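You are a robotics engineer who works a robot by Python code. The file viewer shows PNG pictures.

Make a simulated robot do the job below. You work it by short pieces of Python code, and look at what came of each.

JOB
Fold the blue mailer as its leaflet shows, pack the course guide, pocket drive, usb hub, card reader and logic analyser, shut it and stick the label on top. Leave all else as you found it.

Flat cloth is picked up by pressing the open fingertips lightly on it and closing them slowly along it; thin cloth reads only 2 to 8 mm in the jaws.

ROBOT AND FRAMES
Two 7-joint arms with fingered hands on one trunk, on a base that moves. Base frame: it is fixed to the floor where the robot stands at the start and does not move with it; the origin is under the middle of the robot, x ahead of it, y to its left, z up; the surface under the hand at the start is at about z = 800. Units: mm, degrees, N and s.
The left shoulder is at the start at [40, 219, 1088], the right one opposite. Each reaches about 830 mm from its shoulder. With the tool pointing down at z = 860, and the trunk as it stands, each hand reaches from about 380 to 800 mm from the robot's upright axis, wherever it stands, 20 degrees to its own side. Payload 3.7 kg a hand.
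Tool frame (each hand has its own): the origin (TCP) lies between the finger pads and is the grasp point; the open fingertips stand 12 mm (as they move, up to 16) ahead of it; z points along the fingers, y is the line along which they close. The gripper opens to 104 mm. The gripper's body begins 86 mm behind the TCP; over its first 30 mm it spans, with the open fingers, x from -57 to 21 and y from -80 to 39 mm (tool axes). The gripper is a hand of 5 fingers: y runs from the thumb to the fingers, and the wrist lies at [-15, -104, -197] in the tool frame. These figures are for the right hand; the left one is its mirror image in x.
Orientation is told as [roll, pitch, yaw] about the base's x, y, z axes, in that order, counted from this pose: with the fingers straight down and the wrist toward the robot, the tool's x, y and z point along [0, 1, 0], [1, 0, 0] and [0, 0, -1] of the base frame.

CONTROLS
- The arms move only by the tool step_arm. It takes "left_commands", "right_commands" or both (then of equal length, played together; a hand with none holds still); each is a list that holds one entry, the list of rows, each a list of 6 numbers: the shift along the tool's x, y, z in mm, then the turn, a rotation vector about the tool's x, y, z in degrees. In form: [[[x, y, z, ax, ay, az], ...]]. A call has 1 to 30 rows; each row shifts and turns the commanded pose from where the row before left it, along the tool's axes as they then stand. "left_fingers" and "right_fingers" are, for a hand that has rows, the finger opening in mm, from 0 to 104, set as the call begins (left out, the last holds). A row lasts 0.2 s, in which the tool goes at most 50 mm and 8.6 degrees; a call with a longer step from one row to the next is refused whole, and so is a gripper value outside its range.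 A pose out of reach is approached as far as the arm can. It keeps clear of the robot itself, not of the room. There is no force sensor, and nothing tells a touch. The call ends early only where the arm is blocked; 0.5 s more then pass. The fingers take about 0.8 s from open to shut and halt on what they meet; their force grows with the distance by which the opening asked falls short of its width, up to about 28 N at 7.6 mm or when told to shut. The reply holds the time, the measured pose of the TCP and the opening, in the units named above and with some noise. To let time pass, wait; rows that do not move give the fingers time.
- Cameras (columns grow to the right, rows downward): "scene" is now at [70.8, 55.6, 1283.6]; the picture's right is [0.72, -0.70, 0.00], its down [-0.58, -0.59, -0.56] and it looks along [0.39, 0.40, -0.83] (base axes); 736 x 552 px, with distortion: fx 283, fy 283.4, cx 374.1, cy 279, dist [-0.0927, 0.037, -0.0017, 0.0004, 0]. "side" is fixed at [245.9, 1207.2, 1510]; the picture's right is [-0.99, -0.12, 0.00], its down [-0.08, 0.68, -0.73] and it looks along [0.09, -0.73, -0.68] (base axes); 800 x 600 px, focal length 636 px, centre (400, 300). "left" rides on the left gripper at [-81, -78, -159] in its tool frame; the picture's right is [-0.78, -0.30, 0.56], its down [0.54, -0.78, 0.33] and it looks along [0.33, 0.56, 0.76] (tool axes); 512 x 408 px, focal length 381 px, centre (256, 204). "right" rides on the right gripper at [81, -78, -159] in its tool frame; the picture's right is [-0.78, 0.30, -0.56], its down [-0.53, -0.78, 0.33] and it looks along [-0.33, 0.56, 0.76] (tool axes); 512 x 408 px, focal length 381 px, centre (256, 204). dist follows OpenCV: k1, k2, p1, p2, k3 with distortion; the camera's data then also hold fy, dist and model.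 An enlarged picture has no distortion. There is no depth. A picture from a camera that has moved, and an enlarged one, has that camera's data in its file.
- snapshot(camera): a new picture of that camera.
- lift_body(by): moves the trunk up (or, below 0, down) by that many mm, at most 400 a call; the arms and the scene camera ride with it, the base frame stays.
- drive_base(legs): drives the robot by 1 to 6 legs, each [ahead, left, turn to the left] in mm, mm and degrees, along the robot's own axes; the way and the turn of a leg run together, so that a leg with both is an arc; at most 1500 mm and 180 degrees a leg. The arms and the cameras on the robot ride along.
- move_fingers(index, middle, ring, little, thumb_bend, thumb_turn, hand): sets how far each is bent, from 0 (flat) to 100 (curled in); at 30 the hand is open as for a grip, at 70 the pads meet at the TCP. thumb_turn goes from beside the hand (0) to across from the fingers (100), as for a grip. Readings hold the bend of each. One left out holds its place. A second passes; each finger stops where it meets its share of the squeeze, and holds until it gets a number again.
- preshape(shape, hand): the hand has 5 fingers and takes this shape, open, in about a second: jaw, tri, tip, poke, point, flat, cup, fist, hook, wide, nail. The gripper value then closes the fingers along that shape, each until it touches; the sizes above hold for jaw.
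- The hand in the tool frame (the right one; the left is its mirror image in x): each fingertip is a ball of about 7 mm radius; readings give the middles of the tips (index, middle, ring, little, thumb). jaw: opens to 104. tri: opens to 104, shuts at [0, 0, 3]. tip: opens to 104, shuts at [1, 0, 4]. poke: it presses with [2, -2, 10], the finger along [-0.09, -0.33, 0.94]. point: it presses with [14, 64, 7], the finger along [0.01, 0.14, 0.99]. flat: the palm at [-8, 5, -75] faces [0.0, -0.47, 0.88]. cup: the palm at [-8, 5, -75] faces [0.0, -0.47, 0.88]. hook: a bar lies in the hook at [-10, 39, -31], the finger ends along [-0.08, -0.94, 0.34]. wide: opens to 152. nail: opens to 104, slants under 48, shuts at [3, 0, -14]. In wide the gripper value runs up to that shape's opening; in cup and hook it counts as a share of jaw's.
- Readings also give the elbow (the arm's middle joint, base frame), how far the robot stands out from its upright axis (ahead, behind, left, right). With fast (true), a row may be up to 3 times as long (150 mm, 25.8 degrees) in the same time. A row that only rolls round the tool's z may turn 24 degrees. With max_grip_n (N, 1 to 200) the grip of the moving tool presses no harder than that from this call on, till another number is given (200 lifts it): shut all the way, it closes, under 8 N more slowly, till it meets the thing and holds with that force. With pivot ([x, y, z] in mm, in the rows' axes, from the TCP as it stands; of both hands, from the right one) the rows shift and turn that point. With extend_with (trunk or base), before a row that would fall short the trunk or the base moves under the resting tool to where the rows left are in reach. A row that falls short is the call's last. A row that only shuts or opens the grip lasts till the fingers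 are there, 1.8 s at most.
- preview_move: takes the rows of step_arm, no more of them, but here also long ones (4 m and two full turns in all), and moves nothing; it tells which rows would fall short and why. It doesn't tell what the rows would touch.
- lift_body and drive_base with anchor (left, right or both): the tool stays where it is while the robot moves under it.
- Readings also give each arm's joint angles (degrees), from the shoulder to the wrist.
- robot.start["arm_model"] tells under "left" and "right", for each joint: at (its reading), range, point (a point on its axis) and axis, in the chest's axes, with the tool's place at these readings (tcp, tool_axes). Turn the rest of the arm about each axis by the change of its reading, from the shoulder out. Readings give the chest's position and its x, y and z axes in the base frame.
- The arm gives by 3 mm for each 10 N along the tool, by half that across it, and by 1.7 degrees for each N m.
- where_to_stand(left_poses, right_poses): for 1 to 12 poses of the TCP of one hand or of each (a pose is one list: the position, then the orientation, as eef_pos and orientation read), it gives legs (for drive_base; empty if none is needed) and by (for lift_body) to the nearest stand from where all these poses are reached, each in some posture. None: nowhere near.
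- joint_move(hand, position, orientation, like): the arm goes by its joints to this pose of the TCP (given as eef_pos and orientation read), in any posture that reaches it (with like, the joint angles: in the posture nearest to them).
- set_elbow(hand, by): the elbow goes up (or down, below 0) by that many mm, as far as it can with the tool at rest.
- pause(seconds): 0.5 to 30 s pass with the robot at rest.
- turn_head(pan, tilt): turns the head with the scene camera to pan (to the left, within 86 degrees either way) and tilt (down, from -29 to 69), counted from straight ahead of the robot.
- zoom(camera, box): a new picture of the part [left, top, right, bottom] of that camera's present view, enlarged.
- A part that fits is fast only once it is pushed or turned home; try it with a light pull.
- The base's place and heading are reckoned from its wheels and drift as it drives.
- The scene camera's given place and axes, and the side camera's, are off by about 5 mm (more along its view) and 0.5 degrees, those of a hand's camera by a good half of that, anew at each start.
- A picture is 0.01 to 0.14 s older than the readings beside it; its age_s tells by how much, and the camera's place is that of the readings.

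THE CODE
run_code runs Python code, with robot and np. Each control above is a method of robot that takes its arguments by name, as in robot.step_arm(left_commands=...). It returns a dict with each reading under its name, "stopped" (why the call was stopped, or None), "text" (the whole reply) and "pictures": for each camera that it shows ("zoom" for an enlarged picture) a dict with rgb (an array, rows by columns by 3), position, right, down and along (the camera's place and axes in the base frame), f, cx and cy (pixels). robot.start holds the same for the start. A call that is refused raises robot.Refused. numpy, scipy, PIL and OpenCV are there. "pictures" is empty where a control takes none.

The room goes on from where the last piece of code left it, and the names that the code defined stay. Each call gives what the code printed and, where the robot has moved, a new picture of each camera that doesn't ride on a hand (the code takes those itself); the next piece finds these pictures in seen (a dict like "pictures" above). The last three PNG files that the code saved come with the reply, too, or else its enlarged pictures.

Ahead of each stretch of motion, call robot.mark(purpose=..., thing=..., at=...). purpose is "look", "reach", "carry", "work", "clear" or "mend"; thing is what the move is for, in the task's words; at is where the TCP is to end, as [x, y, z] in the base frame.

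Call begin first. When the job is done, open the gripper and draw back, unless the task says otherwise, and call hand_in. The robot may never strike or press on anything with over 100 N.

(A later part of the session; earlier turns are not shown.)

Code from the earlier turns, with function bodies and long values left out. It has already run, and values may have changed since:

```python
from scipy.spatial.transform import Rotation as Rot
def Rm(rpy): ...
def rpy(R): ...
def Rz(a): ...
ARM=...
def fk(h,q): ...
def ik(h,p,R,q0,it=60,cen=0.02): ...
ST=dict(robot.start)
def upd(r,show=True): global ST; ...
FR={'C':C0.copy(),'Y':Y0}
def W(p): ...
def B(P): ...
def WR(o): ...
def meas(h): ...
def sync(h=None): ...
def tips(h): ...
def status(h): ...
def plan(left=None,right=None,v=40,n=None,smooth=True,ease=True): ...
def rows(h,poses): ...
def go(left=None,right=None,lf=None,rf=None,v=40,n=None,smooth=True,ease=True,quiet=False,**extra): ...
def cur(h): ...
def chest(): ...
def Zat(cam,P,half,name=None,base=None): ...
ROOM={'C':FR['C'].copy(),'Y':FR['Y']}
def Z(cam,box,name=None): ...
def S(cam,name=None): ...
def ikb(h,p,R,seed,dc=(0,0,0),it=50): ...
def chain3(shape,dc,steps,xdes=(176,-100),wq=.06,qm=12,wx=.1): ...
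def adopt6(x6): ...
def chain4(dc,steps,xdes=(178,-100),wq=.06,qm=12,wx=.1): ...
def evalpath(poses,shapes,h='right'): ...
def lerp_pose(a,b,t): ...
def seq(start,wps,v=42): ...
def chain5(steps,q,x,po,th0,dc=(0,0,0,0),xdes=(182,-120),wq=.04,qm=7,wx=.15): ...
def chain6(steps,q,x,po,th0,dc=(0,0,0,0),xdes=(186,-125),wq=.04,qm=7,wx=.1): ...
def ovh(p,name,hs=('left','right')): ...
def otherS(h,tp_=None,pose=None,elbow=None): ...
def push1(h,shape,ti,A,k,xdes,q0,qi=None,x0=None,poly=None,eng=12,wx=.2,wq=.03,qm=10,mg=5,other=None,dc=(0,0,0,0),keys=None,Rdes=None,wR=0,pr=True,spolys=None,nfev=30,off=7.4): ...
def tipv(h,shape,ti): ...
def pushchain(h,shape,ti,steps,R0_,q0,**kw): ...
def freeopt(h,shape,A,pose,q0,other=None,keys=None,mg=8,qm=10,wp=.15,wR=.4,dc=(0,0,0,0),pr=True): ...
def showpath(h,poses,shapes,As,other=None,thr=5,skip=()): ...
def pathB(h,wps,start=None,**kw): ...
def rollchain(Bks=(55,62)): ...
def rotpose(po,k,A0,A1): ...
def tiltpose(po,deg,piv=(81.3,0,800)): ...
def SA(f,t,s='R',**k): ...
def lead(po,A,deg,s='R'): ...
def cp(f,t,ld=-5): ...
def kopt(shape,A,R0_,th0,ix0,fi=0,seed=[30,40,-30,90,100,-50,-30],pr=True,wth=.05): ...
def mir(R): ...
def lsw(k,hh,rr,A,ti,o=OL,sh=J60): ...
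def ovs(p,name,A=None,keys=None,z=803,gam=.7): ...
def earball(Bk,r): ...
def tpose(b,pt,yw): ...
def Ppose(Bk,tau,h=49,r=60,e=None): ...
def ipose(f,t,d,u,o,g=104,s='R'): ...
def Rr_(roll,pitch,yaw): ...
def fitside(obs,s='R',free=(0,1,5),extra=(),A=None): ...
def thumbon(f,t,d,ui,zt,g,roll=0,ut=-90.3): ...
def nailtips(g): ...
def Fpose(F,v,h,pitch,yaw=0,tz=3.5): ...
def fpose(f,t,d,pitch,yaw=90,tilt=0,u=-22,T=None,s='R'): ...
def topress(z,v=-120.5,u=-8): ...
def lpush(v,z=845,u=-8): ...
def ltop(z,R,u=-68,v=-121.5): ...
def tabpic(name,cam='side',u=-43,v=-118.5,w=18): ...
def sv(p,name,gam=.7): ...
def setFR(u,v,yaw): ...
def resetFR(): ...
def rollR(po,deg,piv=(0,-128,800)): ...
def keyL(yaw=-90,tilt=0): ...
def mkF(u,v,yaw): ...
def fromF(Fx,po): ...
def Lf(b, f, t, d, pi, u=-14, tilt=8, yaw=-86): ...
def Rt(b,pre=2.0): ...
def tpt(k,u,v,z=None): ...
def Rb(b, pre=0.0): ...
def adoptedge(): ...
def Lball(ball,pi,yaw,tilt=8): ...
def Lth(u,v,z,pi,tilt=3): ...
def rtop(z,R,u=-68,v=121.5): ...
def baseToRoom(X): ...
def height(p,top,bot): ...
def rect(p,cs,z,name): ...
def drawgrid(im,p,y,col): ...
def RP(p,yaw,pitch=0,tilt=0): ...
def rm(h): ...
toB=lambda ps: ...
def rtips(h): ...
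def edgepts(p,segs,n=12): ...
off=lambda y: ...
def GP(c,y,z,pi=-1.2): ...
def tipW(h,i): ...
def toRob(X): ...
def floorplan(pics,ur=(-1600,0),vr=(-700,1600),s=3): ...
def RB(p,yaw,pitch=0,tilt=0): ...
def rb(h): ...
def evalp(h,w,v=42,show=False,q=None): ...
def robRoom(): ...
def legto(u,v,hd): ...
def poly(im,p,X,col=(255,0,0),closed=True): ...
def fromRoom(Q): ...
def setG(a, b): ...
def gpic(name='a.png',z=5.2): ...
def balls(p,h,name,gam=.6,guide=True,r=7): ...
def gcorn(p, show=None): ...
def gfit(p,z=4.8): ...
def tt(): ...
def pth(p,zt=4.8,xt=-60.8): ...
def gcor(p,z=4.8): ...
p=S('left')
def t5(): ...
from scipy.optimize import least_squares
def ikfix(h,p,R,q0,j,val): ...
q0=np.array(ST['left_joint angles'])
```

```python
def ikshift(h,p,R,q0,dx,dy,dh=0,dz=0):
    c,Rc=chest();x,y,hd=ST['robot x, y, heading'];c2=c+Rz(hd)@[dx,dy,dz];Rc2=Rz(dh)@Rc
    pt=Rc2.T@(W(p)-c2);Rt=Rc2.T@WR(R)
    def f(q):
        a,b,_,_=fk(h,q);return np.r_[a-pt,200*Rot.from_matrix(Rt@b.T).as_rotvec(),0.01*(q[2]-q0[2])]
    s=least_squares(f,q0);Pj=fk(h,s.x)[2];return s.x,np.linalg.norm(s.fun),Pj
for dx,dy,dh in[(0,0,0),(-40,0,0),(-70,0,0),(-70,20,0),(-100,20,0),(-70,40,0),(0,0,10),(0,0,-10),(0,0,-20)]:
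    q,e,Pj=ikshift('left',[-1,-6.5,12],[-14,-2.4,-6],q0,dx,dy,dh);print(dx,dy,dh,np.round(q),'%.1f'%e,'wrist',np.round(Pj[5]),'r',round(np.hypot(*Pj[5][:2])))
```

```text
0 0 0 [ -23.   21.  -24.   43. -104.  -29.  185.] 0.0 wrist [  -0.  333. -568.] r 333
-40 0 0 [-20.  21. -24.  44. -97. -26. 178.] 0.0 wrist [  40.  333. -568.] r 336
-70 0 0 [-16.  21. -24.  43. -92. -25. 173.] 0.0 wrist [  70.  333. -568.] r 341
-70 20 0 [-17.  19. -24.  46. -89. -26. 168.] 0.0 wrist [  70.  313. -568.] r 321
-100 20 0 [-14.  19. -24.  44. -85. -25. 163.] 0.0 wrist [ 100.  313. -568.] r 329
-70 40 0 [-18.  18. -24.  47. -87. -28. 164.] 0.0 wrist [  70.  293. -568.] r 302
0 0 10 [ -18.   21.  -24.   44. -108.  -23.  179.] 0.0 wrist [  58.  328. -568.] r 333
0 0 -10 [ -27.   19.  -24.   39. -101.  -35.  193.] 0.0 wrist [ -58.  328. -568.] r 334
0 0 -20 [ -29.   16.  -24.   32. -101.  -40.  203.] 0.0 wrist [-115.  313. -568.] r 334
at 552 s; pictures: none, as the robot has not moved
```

```python
def t5(): print('t',ST['time_s'],'gap',ST['left_finger_gap'],np.round(tips('left')[[0,1,2,4]],1).tolist(),'tool',np.array(ST['left_fingertips'])[[0,1,4]].tolist(),'d',np.round(B(meas('left')[0])-cur('left')[0],1),np.round(rpy(Rz(-FR['Y'])@meas('left')[1]),1))
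go(left=[([-0.5,-0.5,19],[4.5,-0.8,0])],v=12,quiet=True,check=True);t5()
print(gfit(S('left')))
```

```text
t 554.4 gap 110.1 [[58.2, -7.4, 22.0], [59.2, 9.7, 19.9], [60.9, 24.4, 25.7], [-65.2, 0.5, 21.5]] tool [[-5.7, 60.9, 1.1], [11.4, 61.6, 3.9], [0.0, -62.6, -0.1]] d [-2.1 -0.2  3.4] [ 2.3 -0.9 -1.1]
{'far': (51.6, 0.5, 0.18), 'near': (-51.9, -0.1, 0.11), 'right': (-73.0, -0.1, 0.12)}
at 554 s; pictures: scene, side
```

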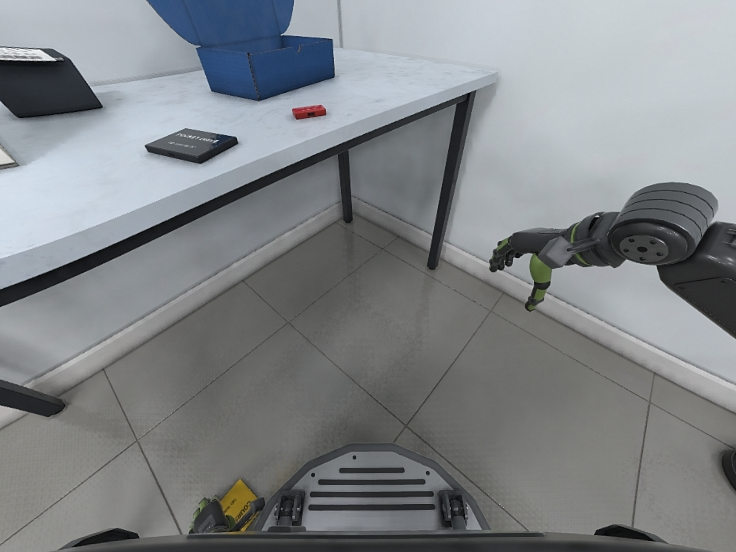

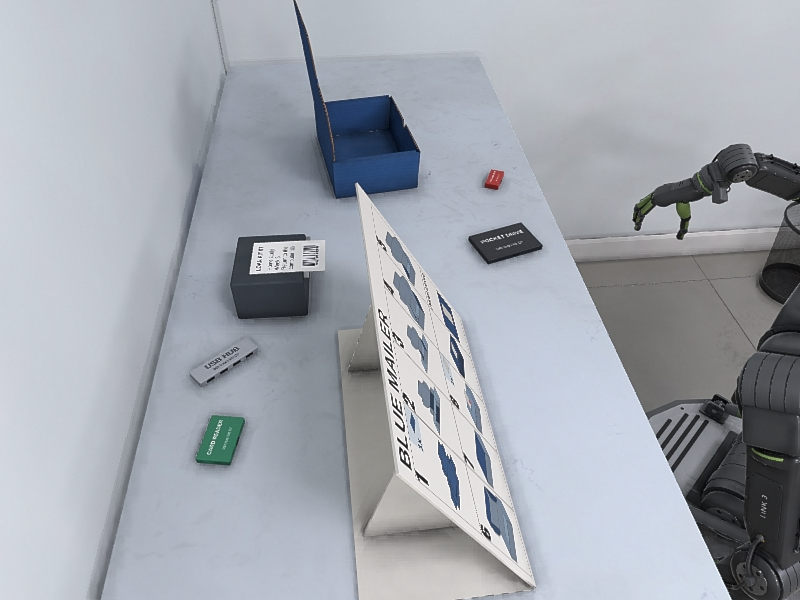

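```python
r=upd(robot.pause(seconds=0.5));t5();status('left');print(ST['chest position'],ST['trunk travel left (down, up)'])
```

```text
t 554.9 gap 110.1 [[58.0, -7.7, 21.8], [59.1, 9.5, 19.7], [60.8, 24.1, 25.5], [-65.4, 0.4, 21.5]] tool [[-5.7, 60.9, 1.1], [11.4, 61.6, 3.9], [0.0, -62.6, -0.1]] d [-2.3 -0.3  3.3] [ 2.2 -0.8 -1.2]
left: tcp[-2.8 -0.8 22.3] rpy[ 2.2 -0.8 -1.2] d(meas-cmd)[-2.3 -0.3  3.3] dang[-2.3  0.  -1.2] gap 110.1 q[-27.  16. -14.  59. -59. -34. 125.] elbow[-175.  115.  483.]
   index [58.  -7.7 21.8] mid [59.1  9.5 19.7] thumb [-65.4   0.4  21.5] | tool [-5.7, 60.9, 1.1] [0.0, -62.6, -0.1]
[-408.9, 389.4, 762.9] [0.0, 471.0]
at 555 s; pictures: scene, side
```

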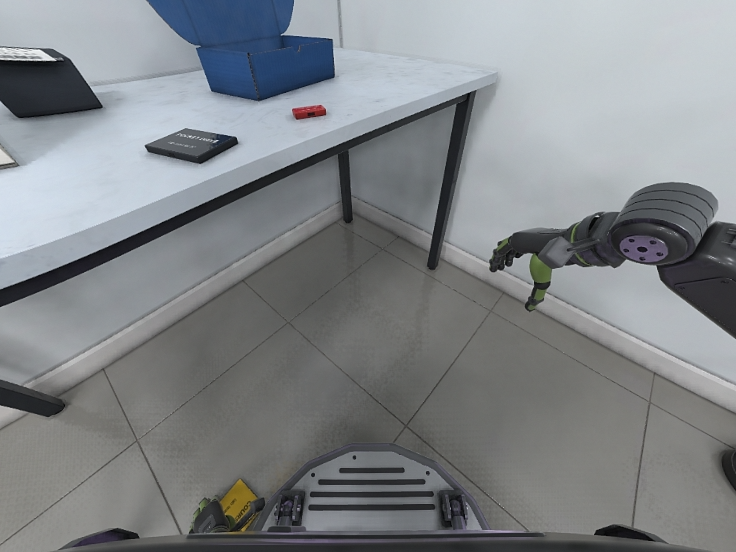

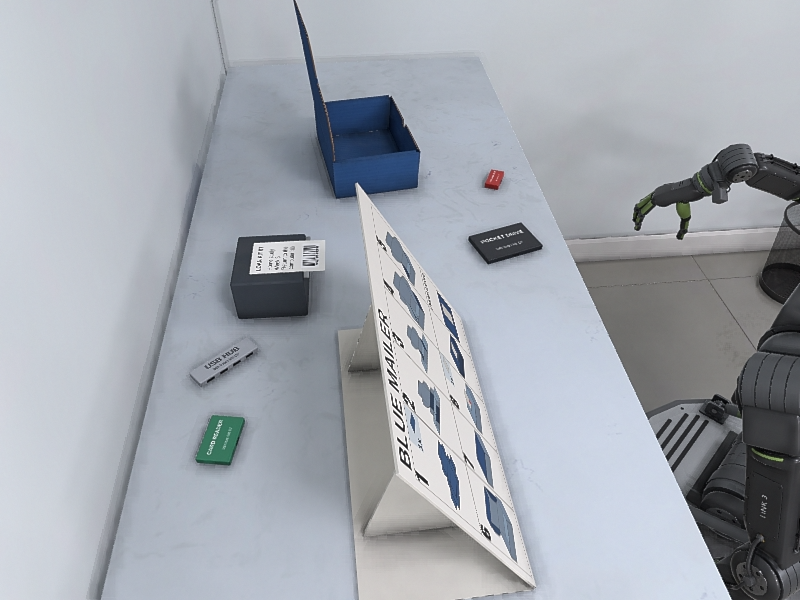

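```python
p,R=meas('left');print('tcp rob',toRob(p),'cam',toRob(p+R@[-81,-78,-159]),'wrist',toRob(p+R@[15,-104,-197]))
pv=robot.preview_move(left_commands=[[[0,0,6,0,0,0],[0,0,6,0,0,0]]]);print(pv['text'][:900])
p=Z('scene',[170,440,330,552]);sv(p,'a.png')
```

```text
tcp rob [[115.7 380.6  22.3]] cam [[138.  264.4 177. ]] wrist [[ 46.3 299.2 218.3]]
every row is in reach
left fingertips at the last pose, as now bent (base frame): [[-26.0, 633.0, 10.0], [-30.0, 650.0, 9.0], [-33.0, 665.0, 13.0], [-41.0, 679.0, 34.0], [-146.0, 604.0, 10.0]]
at 555 s; pictures: scene, side, a.png
```

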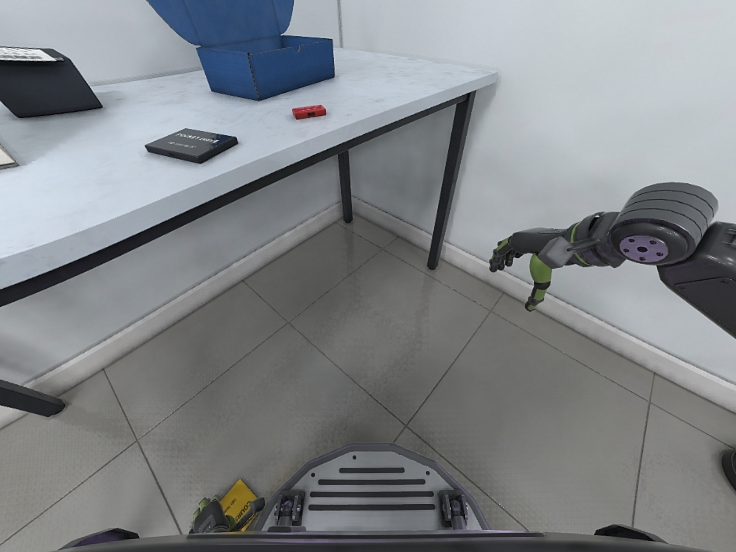

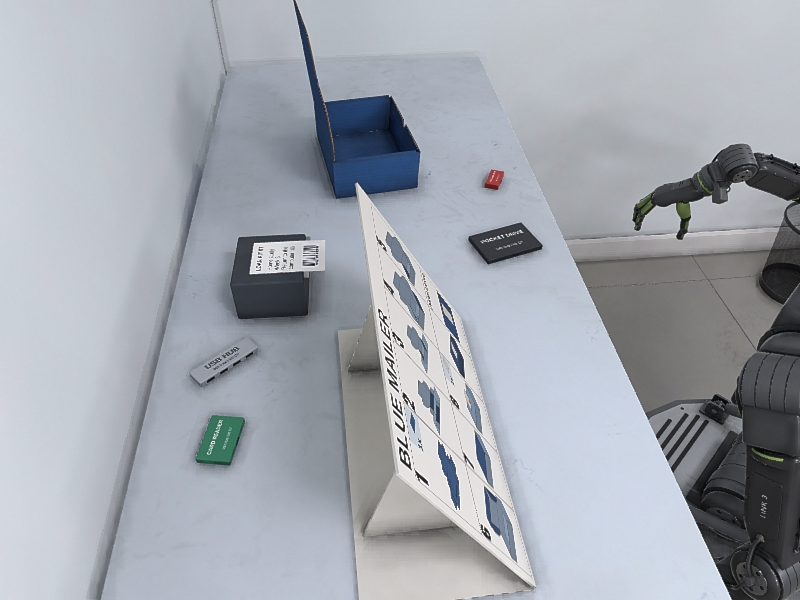

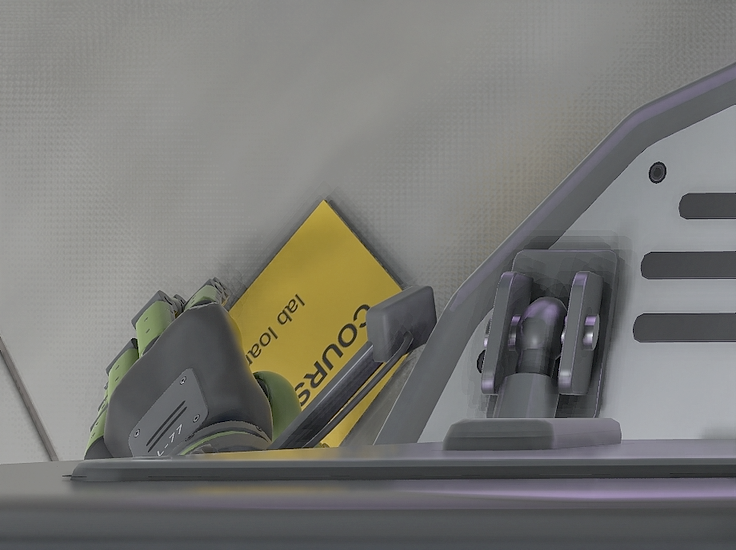

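```python
r=upd(robot.drive_base(legs=[[0,-30,0]],anchor='left'));print(ST['robot x, y, heading']);status('left')
sync('right')
print(gfit(S('left')))
pv=robot.preview_move(left_commands=[[[0,0,0,0,0,0]]]);print(pv['text'][:400]);p,R=meas('left');print(np.round(p+np.array(ST['left_fingertips'])@R.T,1))
```

```text
[-423.1, 366.5, -37.3]
left: tcp[-0.4 -1.2 21.5] rpy[ 2.4 -0.9 -1.1] d(meas-cmd)[ 0.1 -0.7  2.5] dang[-2.1 -0.1 -1.1] gap 110.1 q[-26.  19. -12.  57. -59. -31. 126.] elbow[-185.   99.  484.]
   index [60.4 -7.9 21.1] mid [61.5  9.2 19. ] thumb [-62.9  -0.   20.6] | tool [-5.7, 60.9, 1.1] [0.0, -62.6, -0.1]
{'far': (51.6, 0.0, 0.17), 'near': (-52.6, -0.4, 0.1), 'right': (-73.2, -0.1, 0.12)}
every row is in reach
left fingertips at the last pose, as now bent (base frame): [[-25.0, 633.0, 21.0], [-29.0, 650.0, 20.0], [-33.0, 665.0, 24.0], [-40.0, 679.0, 45.0], [-145.0, 604.0, 21.0]]
[[ -24.7  632.7   21.1]
 [ -28.9  649.4   19. ]
 [ -31.6  663.9   24.9]
 [ -39.3  678.2   45.7]
 [-144.9  603.4   20.6]]
at 556 s; pictures: scene, side
```

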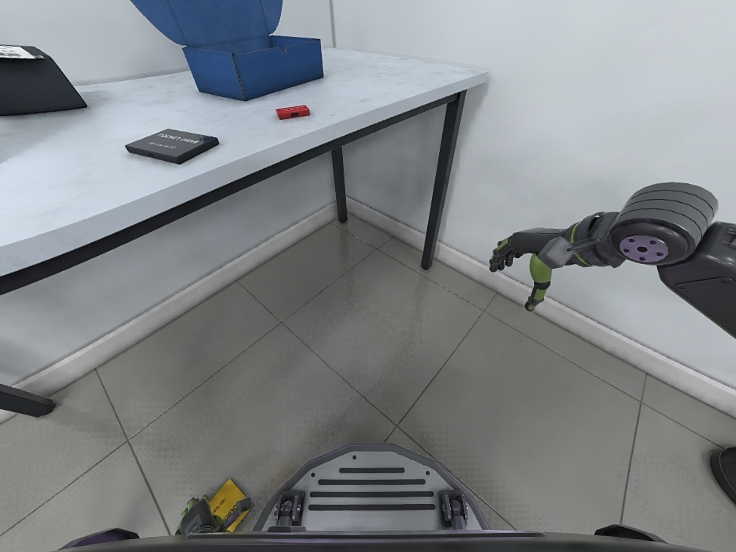

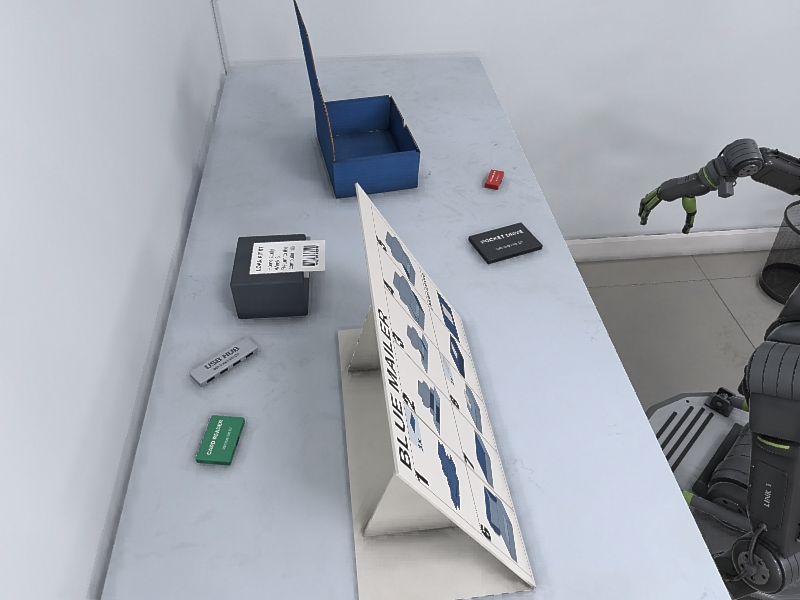

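```python
sync('left')
go(left=[([0.5,-0.5,15],[4.3,-0.9,0.5]),([0.5,-0.5,10.6],[4.5,-0.9,0.5])],n=4,quiet=True,check=False);t5()
print(gfit(S('left')))
```

```text
t 557.4 gap 110.1 [[60.7, -4.8, 10.0], [61.2, 12.5, 8.5], [62.5, 27.0, 14.8], [-62.9, -0.5, 10.3]] tool [[-5.7, 60.9, 1.1], [11.4, 61.6, 3.9], [0.0, -62.6, -0.1]] d [-0.8  0.7  0.3] [ 4.2 -0.6  0.6]
{'far': (51.7, 0.2, 0.17), 'near': (-53.2, -0.3, 0.1), 'right': (-73.7, -0.2, 0.11)}
at 557 s; pictures: scene, side
```

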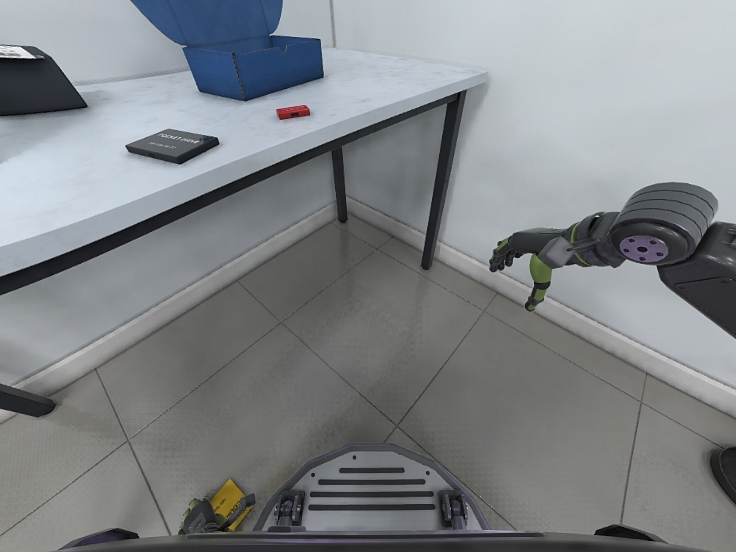

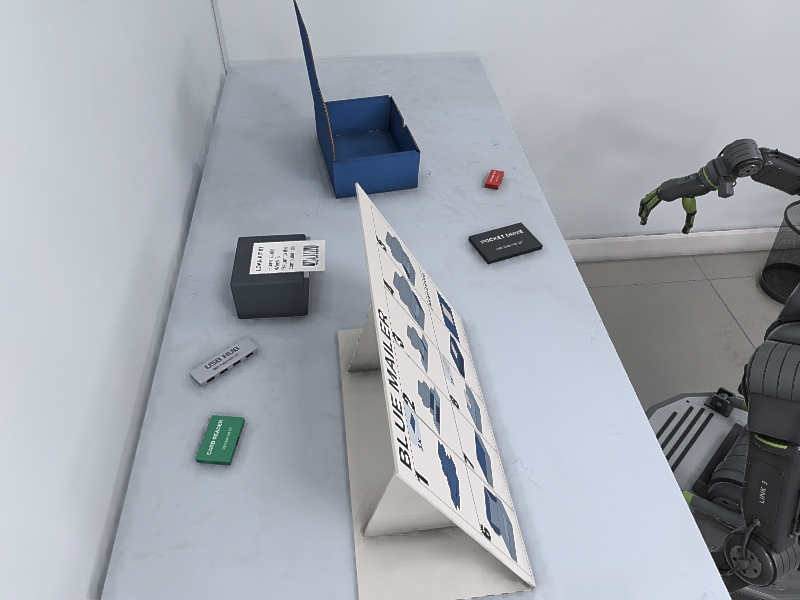

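```python
go(left=[([0.8,-1.2,8.4],[4.5,-1.2,0.5])],n=2,quiet=True,check=False);t5()
r=upd(robot.step_arm(left_commands=[[[0.]*6]],left_fingers=92.,max_grip_n=8));t5()
r=upd(robot.pause(seconds=0.6));t5()
print(gfit(S('left')))
p=Z('left',[150,130,470,408]);balls(p,'left','b.png')
```

```text
t 558.1 gap 110.1 [[61.1, -4.6, 7.6], [61.7, 12.7, 6.2], [62.9, 27.2, 12.6], [-62.4, -0.1, 6.7]] tool [[-5.7, 60.9, 1.1], [11.4, 61.6, 3.9], [0.0, -62.6, -0.1]] d [-0.7  1.7 -0.5] [ 4.5 -1.2  0.5]
t 558.8 gap 104.1 [[58.6, -5.1, 8.6], [58.2, 11.4, 8.3], [52.9, 27.6, 12.8], [-60.5, 0.1, 7.0]] tool [[-6.0, 59.4, 1.6], [10.5, 59.2, 3.2], [0.4, -59.6, 1.2]] d [-1.7  1.4  1. ] [ 4.4 -1.2  0.5]
t 559.4 gap 98.6 [[55.9, -4.6, 8.0], [55.7, 12.4, 8.5], [49.8, 27.4, 12.1], [-59.6, 0.8, 7.3]] tool [[-5.4, 56.9, 2.7], [11.6, 56.9, 3.5], [1.2, -58.5, 1.5]] d [-1.9  1.2  1.5] [ 4.4 -1.2  0.5]
{'far': (50.3, 0.8, 0.18), 'near': (-48.5, -5.6, 1.75), 'right': (-74.0, -0.2, 0.11)}
at 559 s; pictures: scene, side, b.png
```

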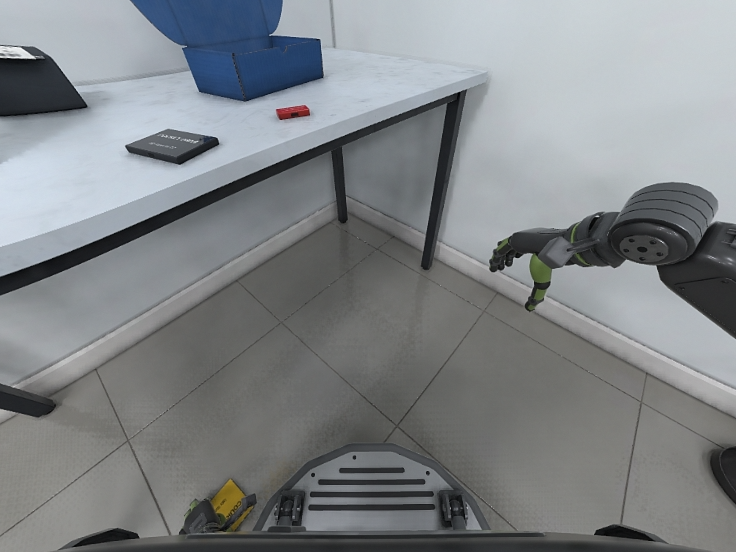

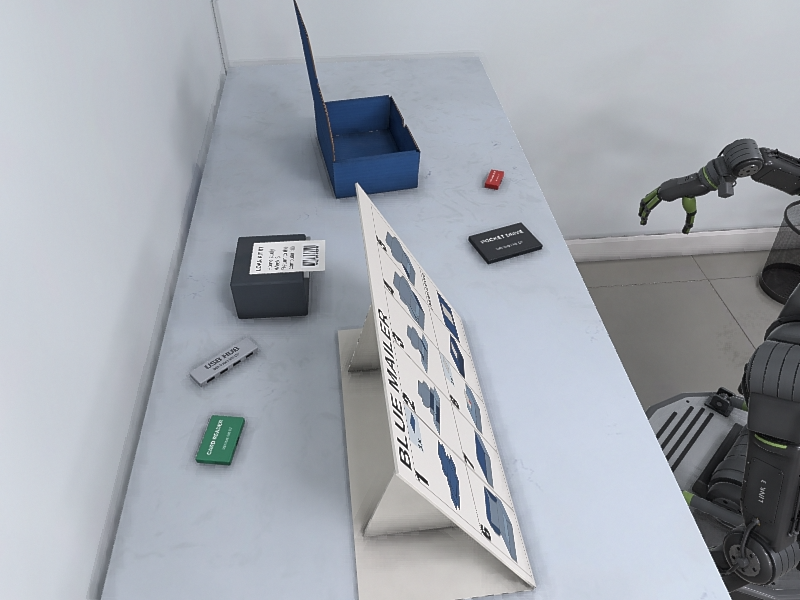

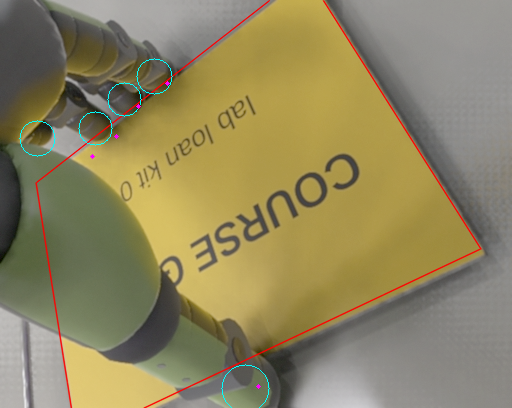

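```python
r=upd(robot.pause(seconds=0.5));t5()
go(left=[([0.8,-1.2,16],[4.5,-1.2,0.5])],n=8,quiet=True,check=False,ease=False);t5()
print(gfit(S('left')));p=Z('left',[250,110,512,360]);print(gcor(p))
p=Z('left',[150,130,470,408]);balls(p,'left','b.png')
```

```text
t 559.9 gap 96.5 [[55.8, -4.4, 7.6], [55.4, 12.2, 9.1], [49.7, 27.6, 11.7], [-59.4, 0.4, 5.7]] tool [[-5.4, 56.9, 2.7], [11.3, 56.7, 2.5], [0.5, -58.3, 2.6]] d [-2.   1.4  1.1] [ 4.4 -1.2  0.5]
t 562.0 gap 90.0 [[51.6, -4.4, 12.3], [51.8, 12.4, 14.1], [52.0, 28.6, 18.4], [-48.1, 1.3, 11.2]] tool [[-6.3, 51.3, 4.6], [10.6, 51.7, 4.1], [0.4, -48.3, 4.1]] d [-0.7  2.2  0.3] [ 4.5 -1.2  0.5]
{'far': (51.5, 13.3, 3.77), 'near': (-41.3, 0.2, 0.12), 'right': (-74.1, 0.4, 0.11)}
(array([ 63.3, -66.7,   4.8]), array([-41. , -74.3,   4.8]), 104.6)
at 562 s; pictures: scene, side, b.png
```

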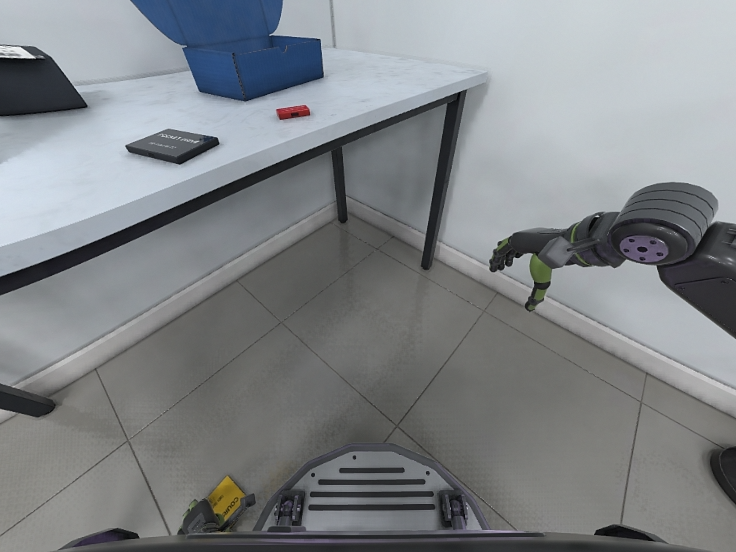

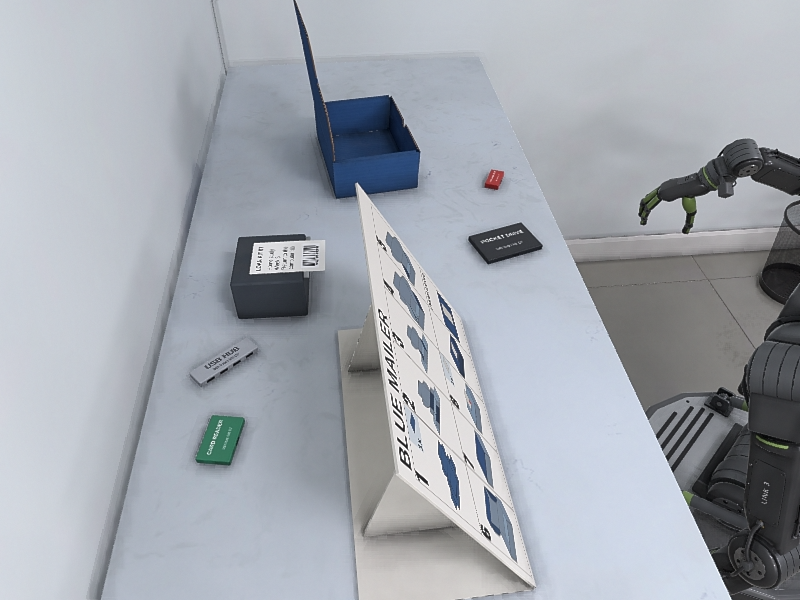

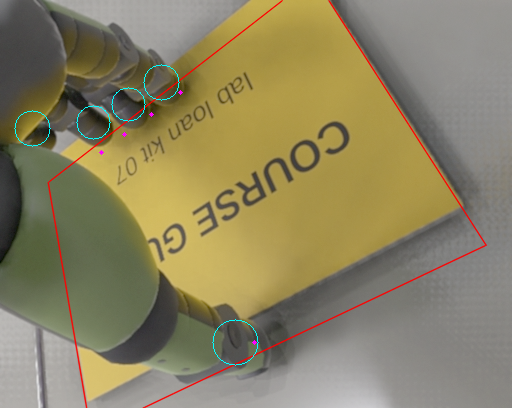

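```python
pb=Z('left',[230,250,470,408]);sv(pb,'a.png',.6)
pb=Z('left',[400,200,512,290]);sv(pb,'b.png',.6)
p=Zat('scene',W([-10,-30,5]),30);sv(p,'c.png')
p=S('left');print(gcor(p))
```

```text
(array([ 63.1, -72.6,   4.8]), array([-40.9, -73.5,   4.8]), 104.0)
at 562 s; pictures: a.png, b.png, c.png
```

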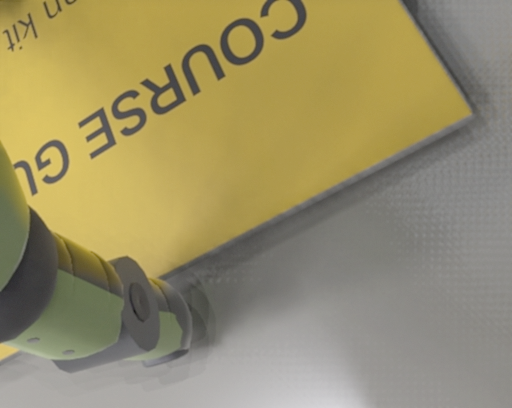

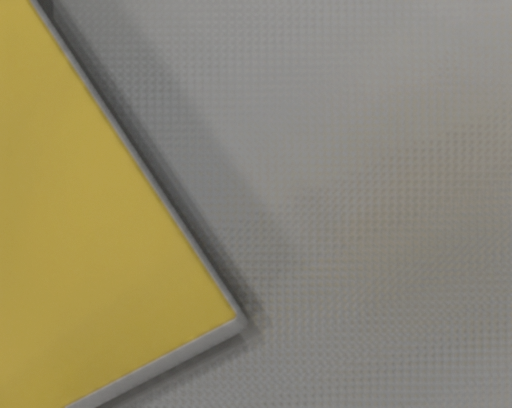

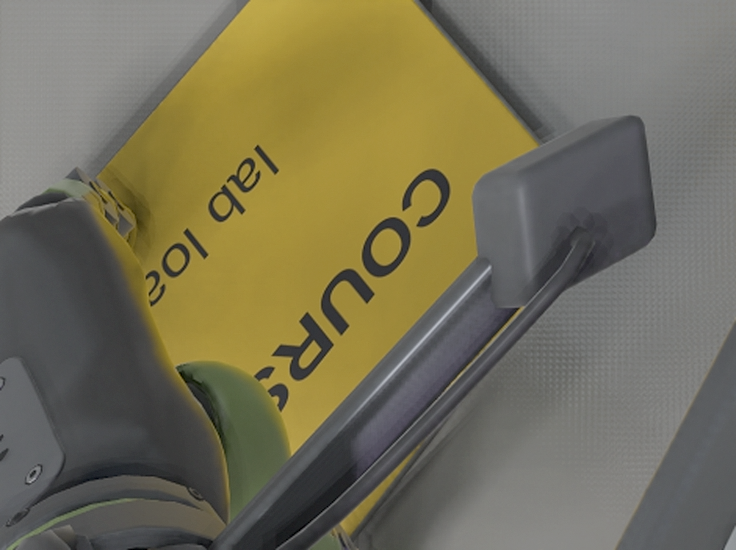

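```python
ps=S('scene');pl_=S('left');sv(pl_,'c.png')
pa=Z('scene',[0,370,80,430]);sv(pa,'a.png',.6)
pb=Z('side',[680,170,800,330]);sv(pb,'b.png',.7)
print(robRoom(),baseToRoom(W([11,0,0])),FR['Y']-ROOM['Y'])
```

```text
(array([-756.6,  445.7]), np.float64(-50.193335395250244)) [[-358.9  620.3    0. ]] 4.461681168885164
at 562 s; pictures: c.png, a.png, b.png
```

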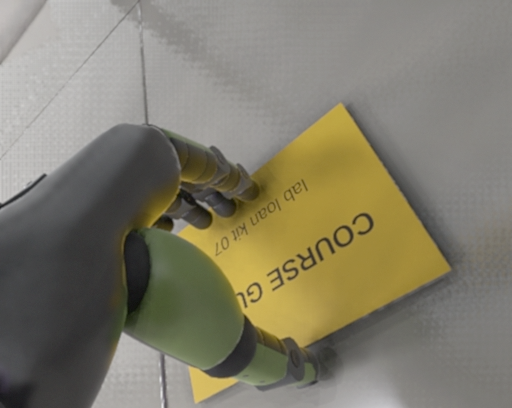

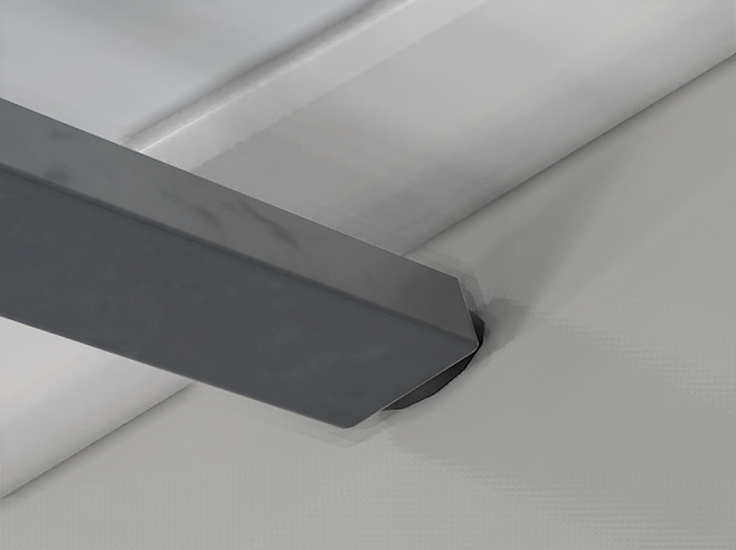

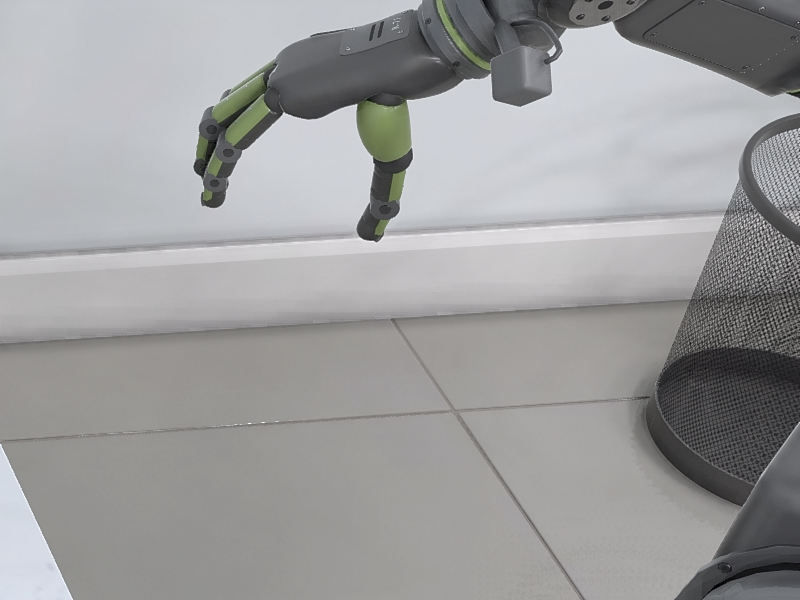

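```python
def ikR(h,p,R,q0,cz=762.,fix=None,w=0.02):
    pt=np.array(p,float)-[0,0,cz];lo,hi=ARM[h]['rng'].T;mid=(lo+hi)/2;hw=(hi-lo)/2
    def f(q):
        a,b,_,_=fk(h,q);return np.r_[a-pt,200*Rot.from_matrix(R@b.T).as_rotvec(),w*10*((q-mid)/hw)**3]
    s=least_squares(f,np.clip(q0,lo+1,hi-1),bounds=(lo+.5,hi-.5));q=s.x;Pj=fk(h,q)[2]+[0,0,cz]
    return q,np.linalg.norm(s.fun[:6]),min((q-lo).min(),(hi-q).min()),Pj
def showR(h,p,R,q0,tag=''):
    q,e,mg,Pj=ikR(h,p,R,q0);print(tag,np.round(q),'err %.1f m %.0f'%(e,mg),'wrist',np.round(Pj[5]),'r %.0f'%np.hypot(*Pj[5][:2]),'elb',np.round(Pj[3]));return q
tipI=np.array([-1,58,3.])
q0=np.array(ST['left_joint angles'])
for xg,yg,yaw in[(330,20,90),(320,60,90),(300,100,90),(290,140,80)]:
    print(xg,yg,yaw)
    for seed in(q0,q0+[0,0,0,0,180,60,-180]):
        q=seed
        for th,ph in[(25,0),(40,15),(55,30),(70,45)]:
            R=Rz(yaw)@Rm([0,th,0]);pv_=np.array([xg,yg,0])+Rz(yaw)@[-74,0,0];b=pv_+Rz(yaw)@[155*np.cos(np.radians(ph)),0,7+148*np.sin(np.radians(ph))]
            q=showR('left',b-R@tipI,R,q,f'  {th}')
```

```text
330 20 90
  25 [ 20.  -7. -52.  27.   4. -55. 137.] err 0.0 m 16 wrist [314.  38. 257.] r 316 elb [159. 162. 473.]
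  40 [  8.   6. -39.  60.  14. -62. 122.] err 0.0 m 29 wrist [314. 100. 303.] r 330 elb [102. 237. 452.]
  55 [  5.  14. -37.  72.  34. -60. 113.] err 0.0 m 37 wrist [314. 151. 329.] r 349 elb [ 85. 284. 456.]
  70 [  7.  22. -43.  74.  58. -52. 105.] err 0.0 m 45 wrist [314. 188. 333.] r 366 elb [ 92. 324. 469.]
  25 [ 15. -19.   5.  27. 137.  50. -59.] err 0.0 m 4 wrist [314.  38. 257.] r 316 elb [136. 116. 477.]
  40 [  1. -17.   6.  60. 163.  61. -88.] err 0.0 m 1 wrist [314. 100. 303.] r 329 elb [ 67. 124. 460.]
  55 [   4.  -22.   16.   67.  163.   72. -100.] err 39.0 m 1 wrist [339. 118. 336.] r 359 elb [ 79. 101. 470.]
  70 [  25.  -22.   69.   50.  163.   81. -140.] err 46.1 m 1 wrist [358. 219. 291.] r 420 elb [176. 113. 495.]
320 60 90
  25 [ 13.  -1. -42.  40.  -1. -58. 132.] err 0.0 m 22 wrist [304.  78. 257.] r 314 elb [126. 198. 458.]
  40 [  4.  10. -34.  65.  15. -62. 118.] err 0.0 m 33 wrist [304. 140. 303.] r 335 elb [ 80. 259. 451.]
  55 [  2.  19. -34.  75.  37. -60. 109.] err 0.0 m 42 wrist [304. 191. 329.] r 359 elb [ 69. 308. 460.]
  70 [  5.  27. -41.  76.  63. -52. 101.] err 0.0 m 50 wrist [304. 228. 333.] r 380 elb [ 81. 351. 478.]
  25 [  8. -15.   2.  40. 145.  53. -67.] err 0.0 m 8 wrist [304.  78. 257.] r 314 elb [102. 135. 462.]
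  40 [ -1. -18.  15.  65. 163.  62. -97.] err 0.0 m 1 wrist [304. 140. 303.] r 335 elb [ 56. 123. 460.]
  55 [  12.  -22.   39.   62.  163.   75. -119.] err 35.9 m 1 wrist [350. 194. 318.] r 400 elb [117. 107. 475.]
  70 [  24.  -22.   72.   58.  163.   85. -145.] err 37.7 m 1 wrist [338. 258. 299.] r 425 elb [170. 113. 492.]
300 100 90
  25 [  6.   3. -34.  50.  -4. -59. 126.] err 0.0 m 26 wrist [284. 118. 257.] r 308 elb [ 89. 224. 449.]
  40 [ -1.  13. -29.  70.  15. -62. 113.] err 0.0 m 36 wrist [284. 180. 303.] r 336 elb [ 52. 280. 452.]
  55 [ -2.  23. -31.  78.  40. -59. 106.] err 0.0 m 46 wrist [284. 231. 329.] r 366 elb [ 47. 334. 468.]
  70 [  2.  33. -41.  79.  69. -50.  97.] err 0.0 m 56 wrist [284. 268. 333.] r 391 elb [ 65. 381. 492.]
  25 [  1. -12.   3.  50. 150.  54. -74.] err 0.0 m 11 wrist [284. 118. 257.] r 308 elb [ 68. 151. 453.]
  40 [  -2.  -20.   25.   70.  163.   62. -108.] err 0.0 m 1 wrist [284. 180. 303.] r 336 elb [ 46. 115. 462.]
  55 [  13.  -22.   50.   67.  163.   78. -132.] err 32.7 m 1 wrist [325. 245. 315.] r 407 elb [118. 110. 474.]
  70 [  23.  -22.   76.   66.  163.   89. -152.] err 28.8 m 1 wrist [307. 294. 307.] r 425 elb [162. 114. 488.]
290 140 80
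  25 [  4.   9. -34.  54.  -2. -57. 114.] err 0.0 m 32 wrist [278. 161. 257.] r 321 elb [ 77. 255. 450.]
  40 [  1.  20. -33.  70.  23. -60. 103.] err 0.0 m 43 wrist [288. 221. 303.] r 363 elb [ 60. 316. 462.]
  55 [  5.  33. -42.  75.  53. -55.  97.] err 0.0 m 56 wrist [297. 272. 329.] r 403 elb [ 78. 378. 492.]
  70 [  8.  38. -46.  74.  79. -53.  82.] err 0.0 m 61 wrist [304. 308. 333.] r 433 elb [ 88. 401. 509.]
  25 [ -1. -10.   8.  54. 153.  52. -91.] err 0.0 m 11 wrist [277. 161. 257.] r 321 elb [ 56. 164. 450.]
  40 [   1.  -20.   34.   70.  163.   63. -127.] err 0.0 m 1 wrist [288. 221. 303.] r 363 elb [ 62. 120. 461.]
  55 [  13.  -22.   56.   72.  163.   80. -147.] err 9.8 m 1 wrist [309. 277. 324.] r 415 elb [118. 111. 474.]
  70 [  20.  -22.   70.   73.  163.   93. -157.] err 2.1 m 1 wrist [305. 310. 331.] r 435 elb [150. 113. 483.]
at 562 s; pictures: none, as the robot has not moved
```

```python
FR['C']=W([11.0,0,0]);FR['Y']+=0.3
wl=[(cur('left')[0]+[0,0,45],cur('left')[1]),RB([235,325,105],72,12),RB([345,150,110],90,25)]
wr=[RB([440,-230,430],-25,15),RB([400,-175,240],-70,38),RB([365,-120,120],-90,50)]
def evalR(h,poses,q=None,every=3):
    c,Rc=chest();q=np.array(ST[h+'_joint angles']) if q is None else q
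    for i,(p,R) in enumerate(poses):
        q,e,mg,Pj=ik(h,Rc.T@(p-c),Rc.T@R,q,it=25);w=toRob(c+Rc@Pj[5])[0]
        if i%every==0 or i==len(poses)-1: print(i,'tcp',np.round(toRob(p)[0]),'err %.0f m %.0f'%(e,mg),np.round(q),'elb',np.round(toRob(c+Rc@Pj[3])[0]),'wr',np.round(w),'r %.0f'%np.hypot(*w[:2]))
    return q
pl=plan(left=wl,right=wr,v=44);print(len(pl['left']))
evalR('left',pl['left']);evalR('right',pl['right'])
pv=robot.preview_move(**{h+'_commands':[rows(h,ps[:30])] for h,ps in pl.items()});print(pv['text'][:700])
```

```text
17
0 tcp [116. 408.  27.] err 0 m 39 [-27.  16.  -7.  58. -56. -32. 118.] elb [-81. 299. 482.] wr [ 54. 319. 222.] r 323
3 tcp [140. 395.  83.] err 0 m 33 [-33.  16.  -1.  80. -31. -41.  93.] elb [-113.  301.  498.] wr [ 89. 316. 286.] r 328
6 tcp [207. 352. 101.] err 0 m 37 [-25.  14.  -3.  85. -20. -55.  88.] elb [-75. 291. 477.] wr [168. 289. 312.] r 334
9 tcp [261. 291. 107.] err 0 m 33 [-16.  10.  -6.  83. -16. -65.  92.] elb [-27. 268. 458.] wr [233. 246. 324.] r 338
12 tcp [307. 223. 109.] err 0 m 29 [ -6.   6. -12.  77. -13. -72. 100.] elb [ 23. 243. 448.] wr [287. 195. 330.] r 347
15 tcp [342. 158. 110.] err 0 m 25 [  2.   2. -17.  70. -10. -74. 109.] elb [ 67. 220. 448.] wr [326. 144. 333.] r 357
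16 tcp [345. 150. 110.] err 0 m 25 [  3.   2. -19.  69.  -9. -75. 111.] elb [ 73. 219. 449.] wr [330. 139. 333.] r 358
0 tcp [ 421. -248.  591.] err 0 m 15 [ 54.  67. -42. 129.  65. -81.  39.] elb [ 158. -510.  694.] wr [ 328. -291.  790.] r 438
3 tcp [ 435. -236.  507.] err 0 m 21 [ 61.  60. -66. 123.  52. -83.  66.] elb [ 194. -490.  687.] wr [ 358. -249.  717.] r 436
6 tcp [ 440. -229.  417.] err 0 m 31 [ 62.  52. -79. 111.  49. -84.  89.] elb [ 225. -462.  666.] wr [ 393. -224.  635.] r 452
9 tcp [ 424. -208.  330.] err 0 m 37 [ 52.  47. -78. 100.  51. -78. 105.] elb [ 222. -441.  622.] wr [ 405. -223.  552.] r 463
12 tcp [ 399. -173.  235.] err 0 m 44 [ 36.  38. -69.  86.  51. -71. 117.] elb [ 196. -405.  556.] wr [ 398. -217.  454.] r 453
15 tcp [ 369. -126.  131.] err 0 m 48 [ 18.  25. -53.  67.  45. -57. 117.] elb [ 140. -341.  486.] wr [ 355. -206.  340.] r 411
16 tcp [ 365. -120.  120.] err 0 m 45 [ 15.  22. -48.  65.  43. -56. 115.] elb [ 131. -328.  478.] wr [ 350. -204.  327.] r 405
every row is in reach
left fingertips at the last pose, as now bent (base frame): [[-28.0, 310.0, 84.0], [-40.0, 321.0, 84.0], [-52.0, 332.0, 87.0], [-60.0, 347.0, 103.0], [-87.0, 242.0, 127.0]]
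right fingertips at the last pose, as now bent (base frame): [[-217.0, 25.0, 82.0], [-231.0, 36.0, 82.0], [-246.0, 43.0, 85.0], [-266.0, 42.0, 93.0], [-185.0, 77.0, 156.0]]
at 562 s; pictures: scene, side
```

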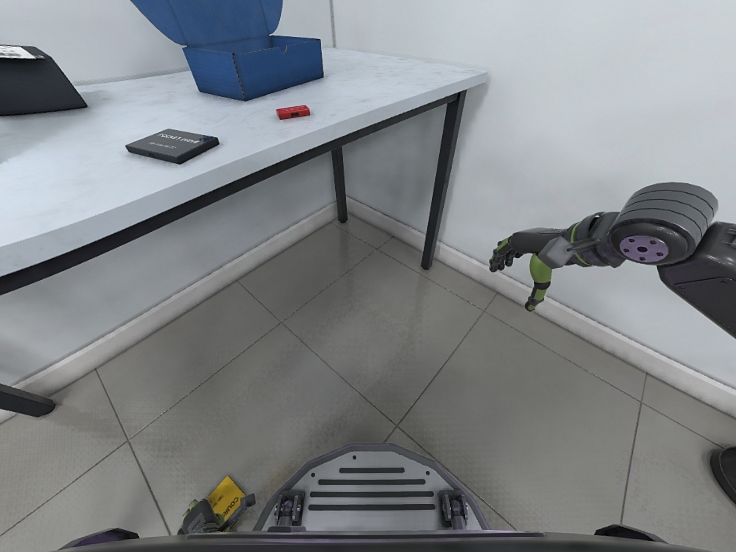

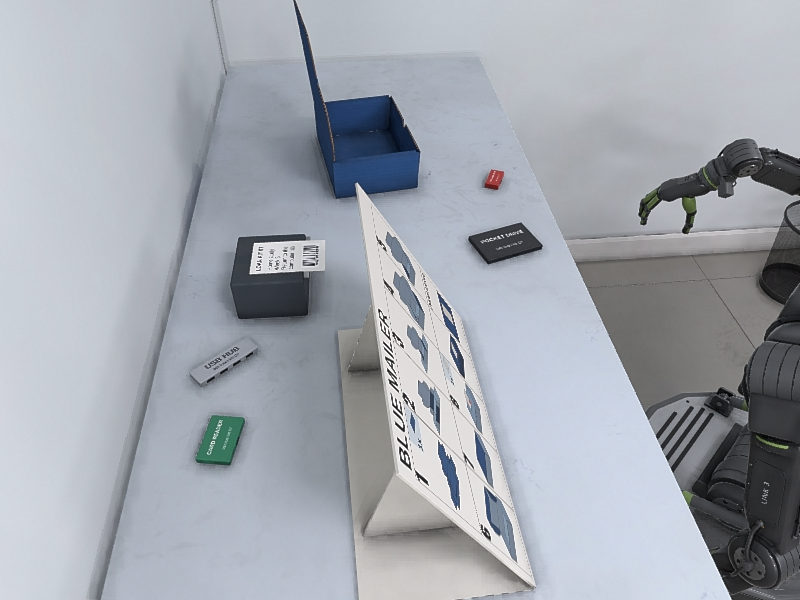

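```python
def P6(p,R): return [float(x) for x in np.r_[W(p),rpy(WR(R))]]
def lifter(th,ph,Rr=155.,tip=tipI,n=7.):
    R=Rz(90)@Rm([0,th,0]);c,s=np.cos(np.radians(ph)),np.sin(np.radians(ph));b=np.array([0,-74+Rr*c,n+148*s]);return b-R@tip,R
Rr_=Rz(-90)@Rm([0,50,0]);ps_=np.array([0,-81,8])-Rr_@[14,64,7]
w=robot.where_to_stand(left_poses=[P6(*lifter(25,0)),P6(*lifter(50,25)),P6(*lifter(80,50))],right_poses=[P6(ps_,Rr_)])
print(w['text'][:500])
if w.get('legs'):
    x,y,h=ST['robot x, y, heading'];pos=np.array([x,y,0.])
    for a,b,t in w['legs']:
        th=np.radians(t);M=np.eye(2) if abs(th)<1e-4 else np.array([[np.sin(th),-(1-np.cos(th))],[1-np.cos(th),np.sin(th)]])/th
        pos=pos+Rz(h)@np.r_[M@[a,b],0];h+=t
    print('guide in that stand',(FR['C']-pos)@Rz(h),FR['Y']-h)
```

```text
legs: None
by: None
at 562 s; pictures: scene, side
```

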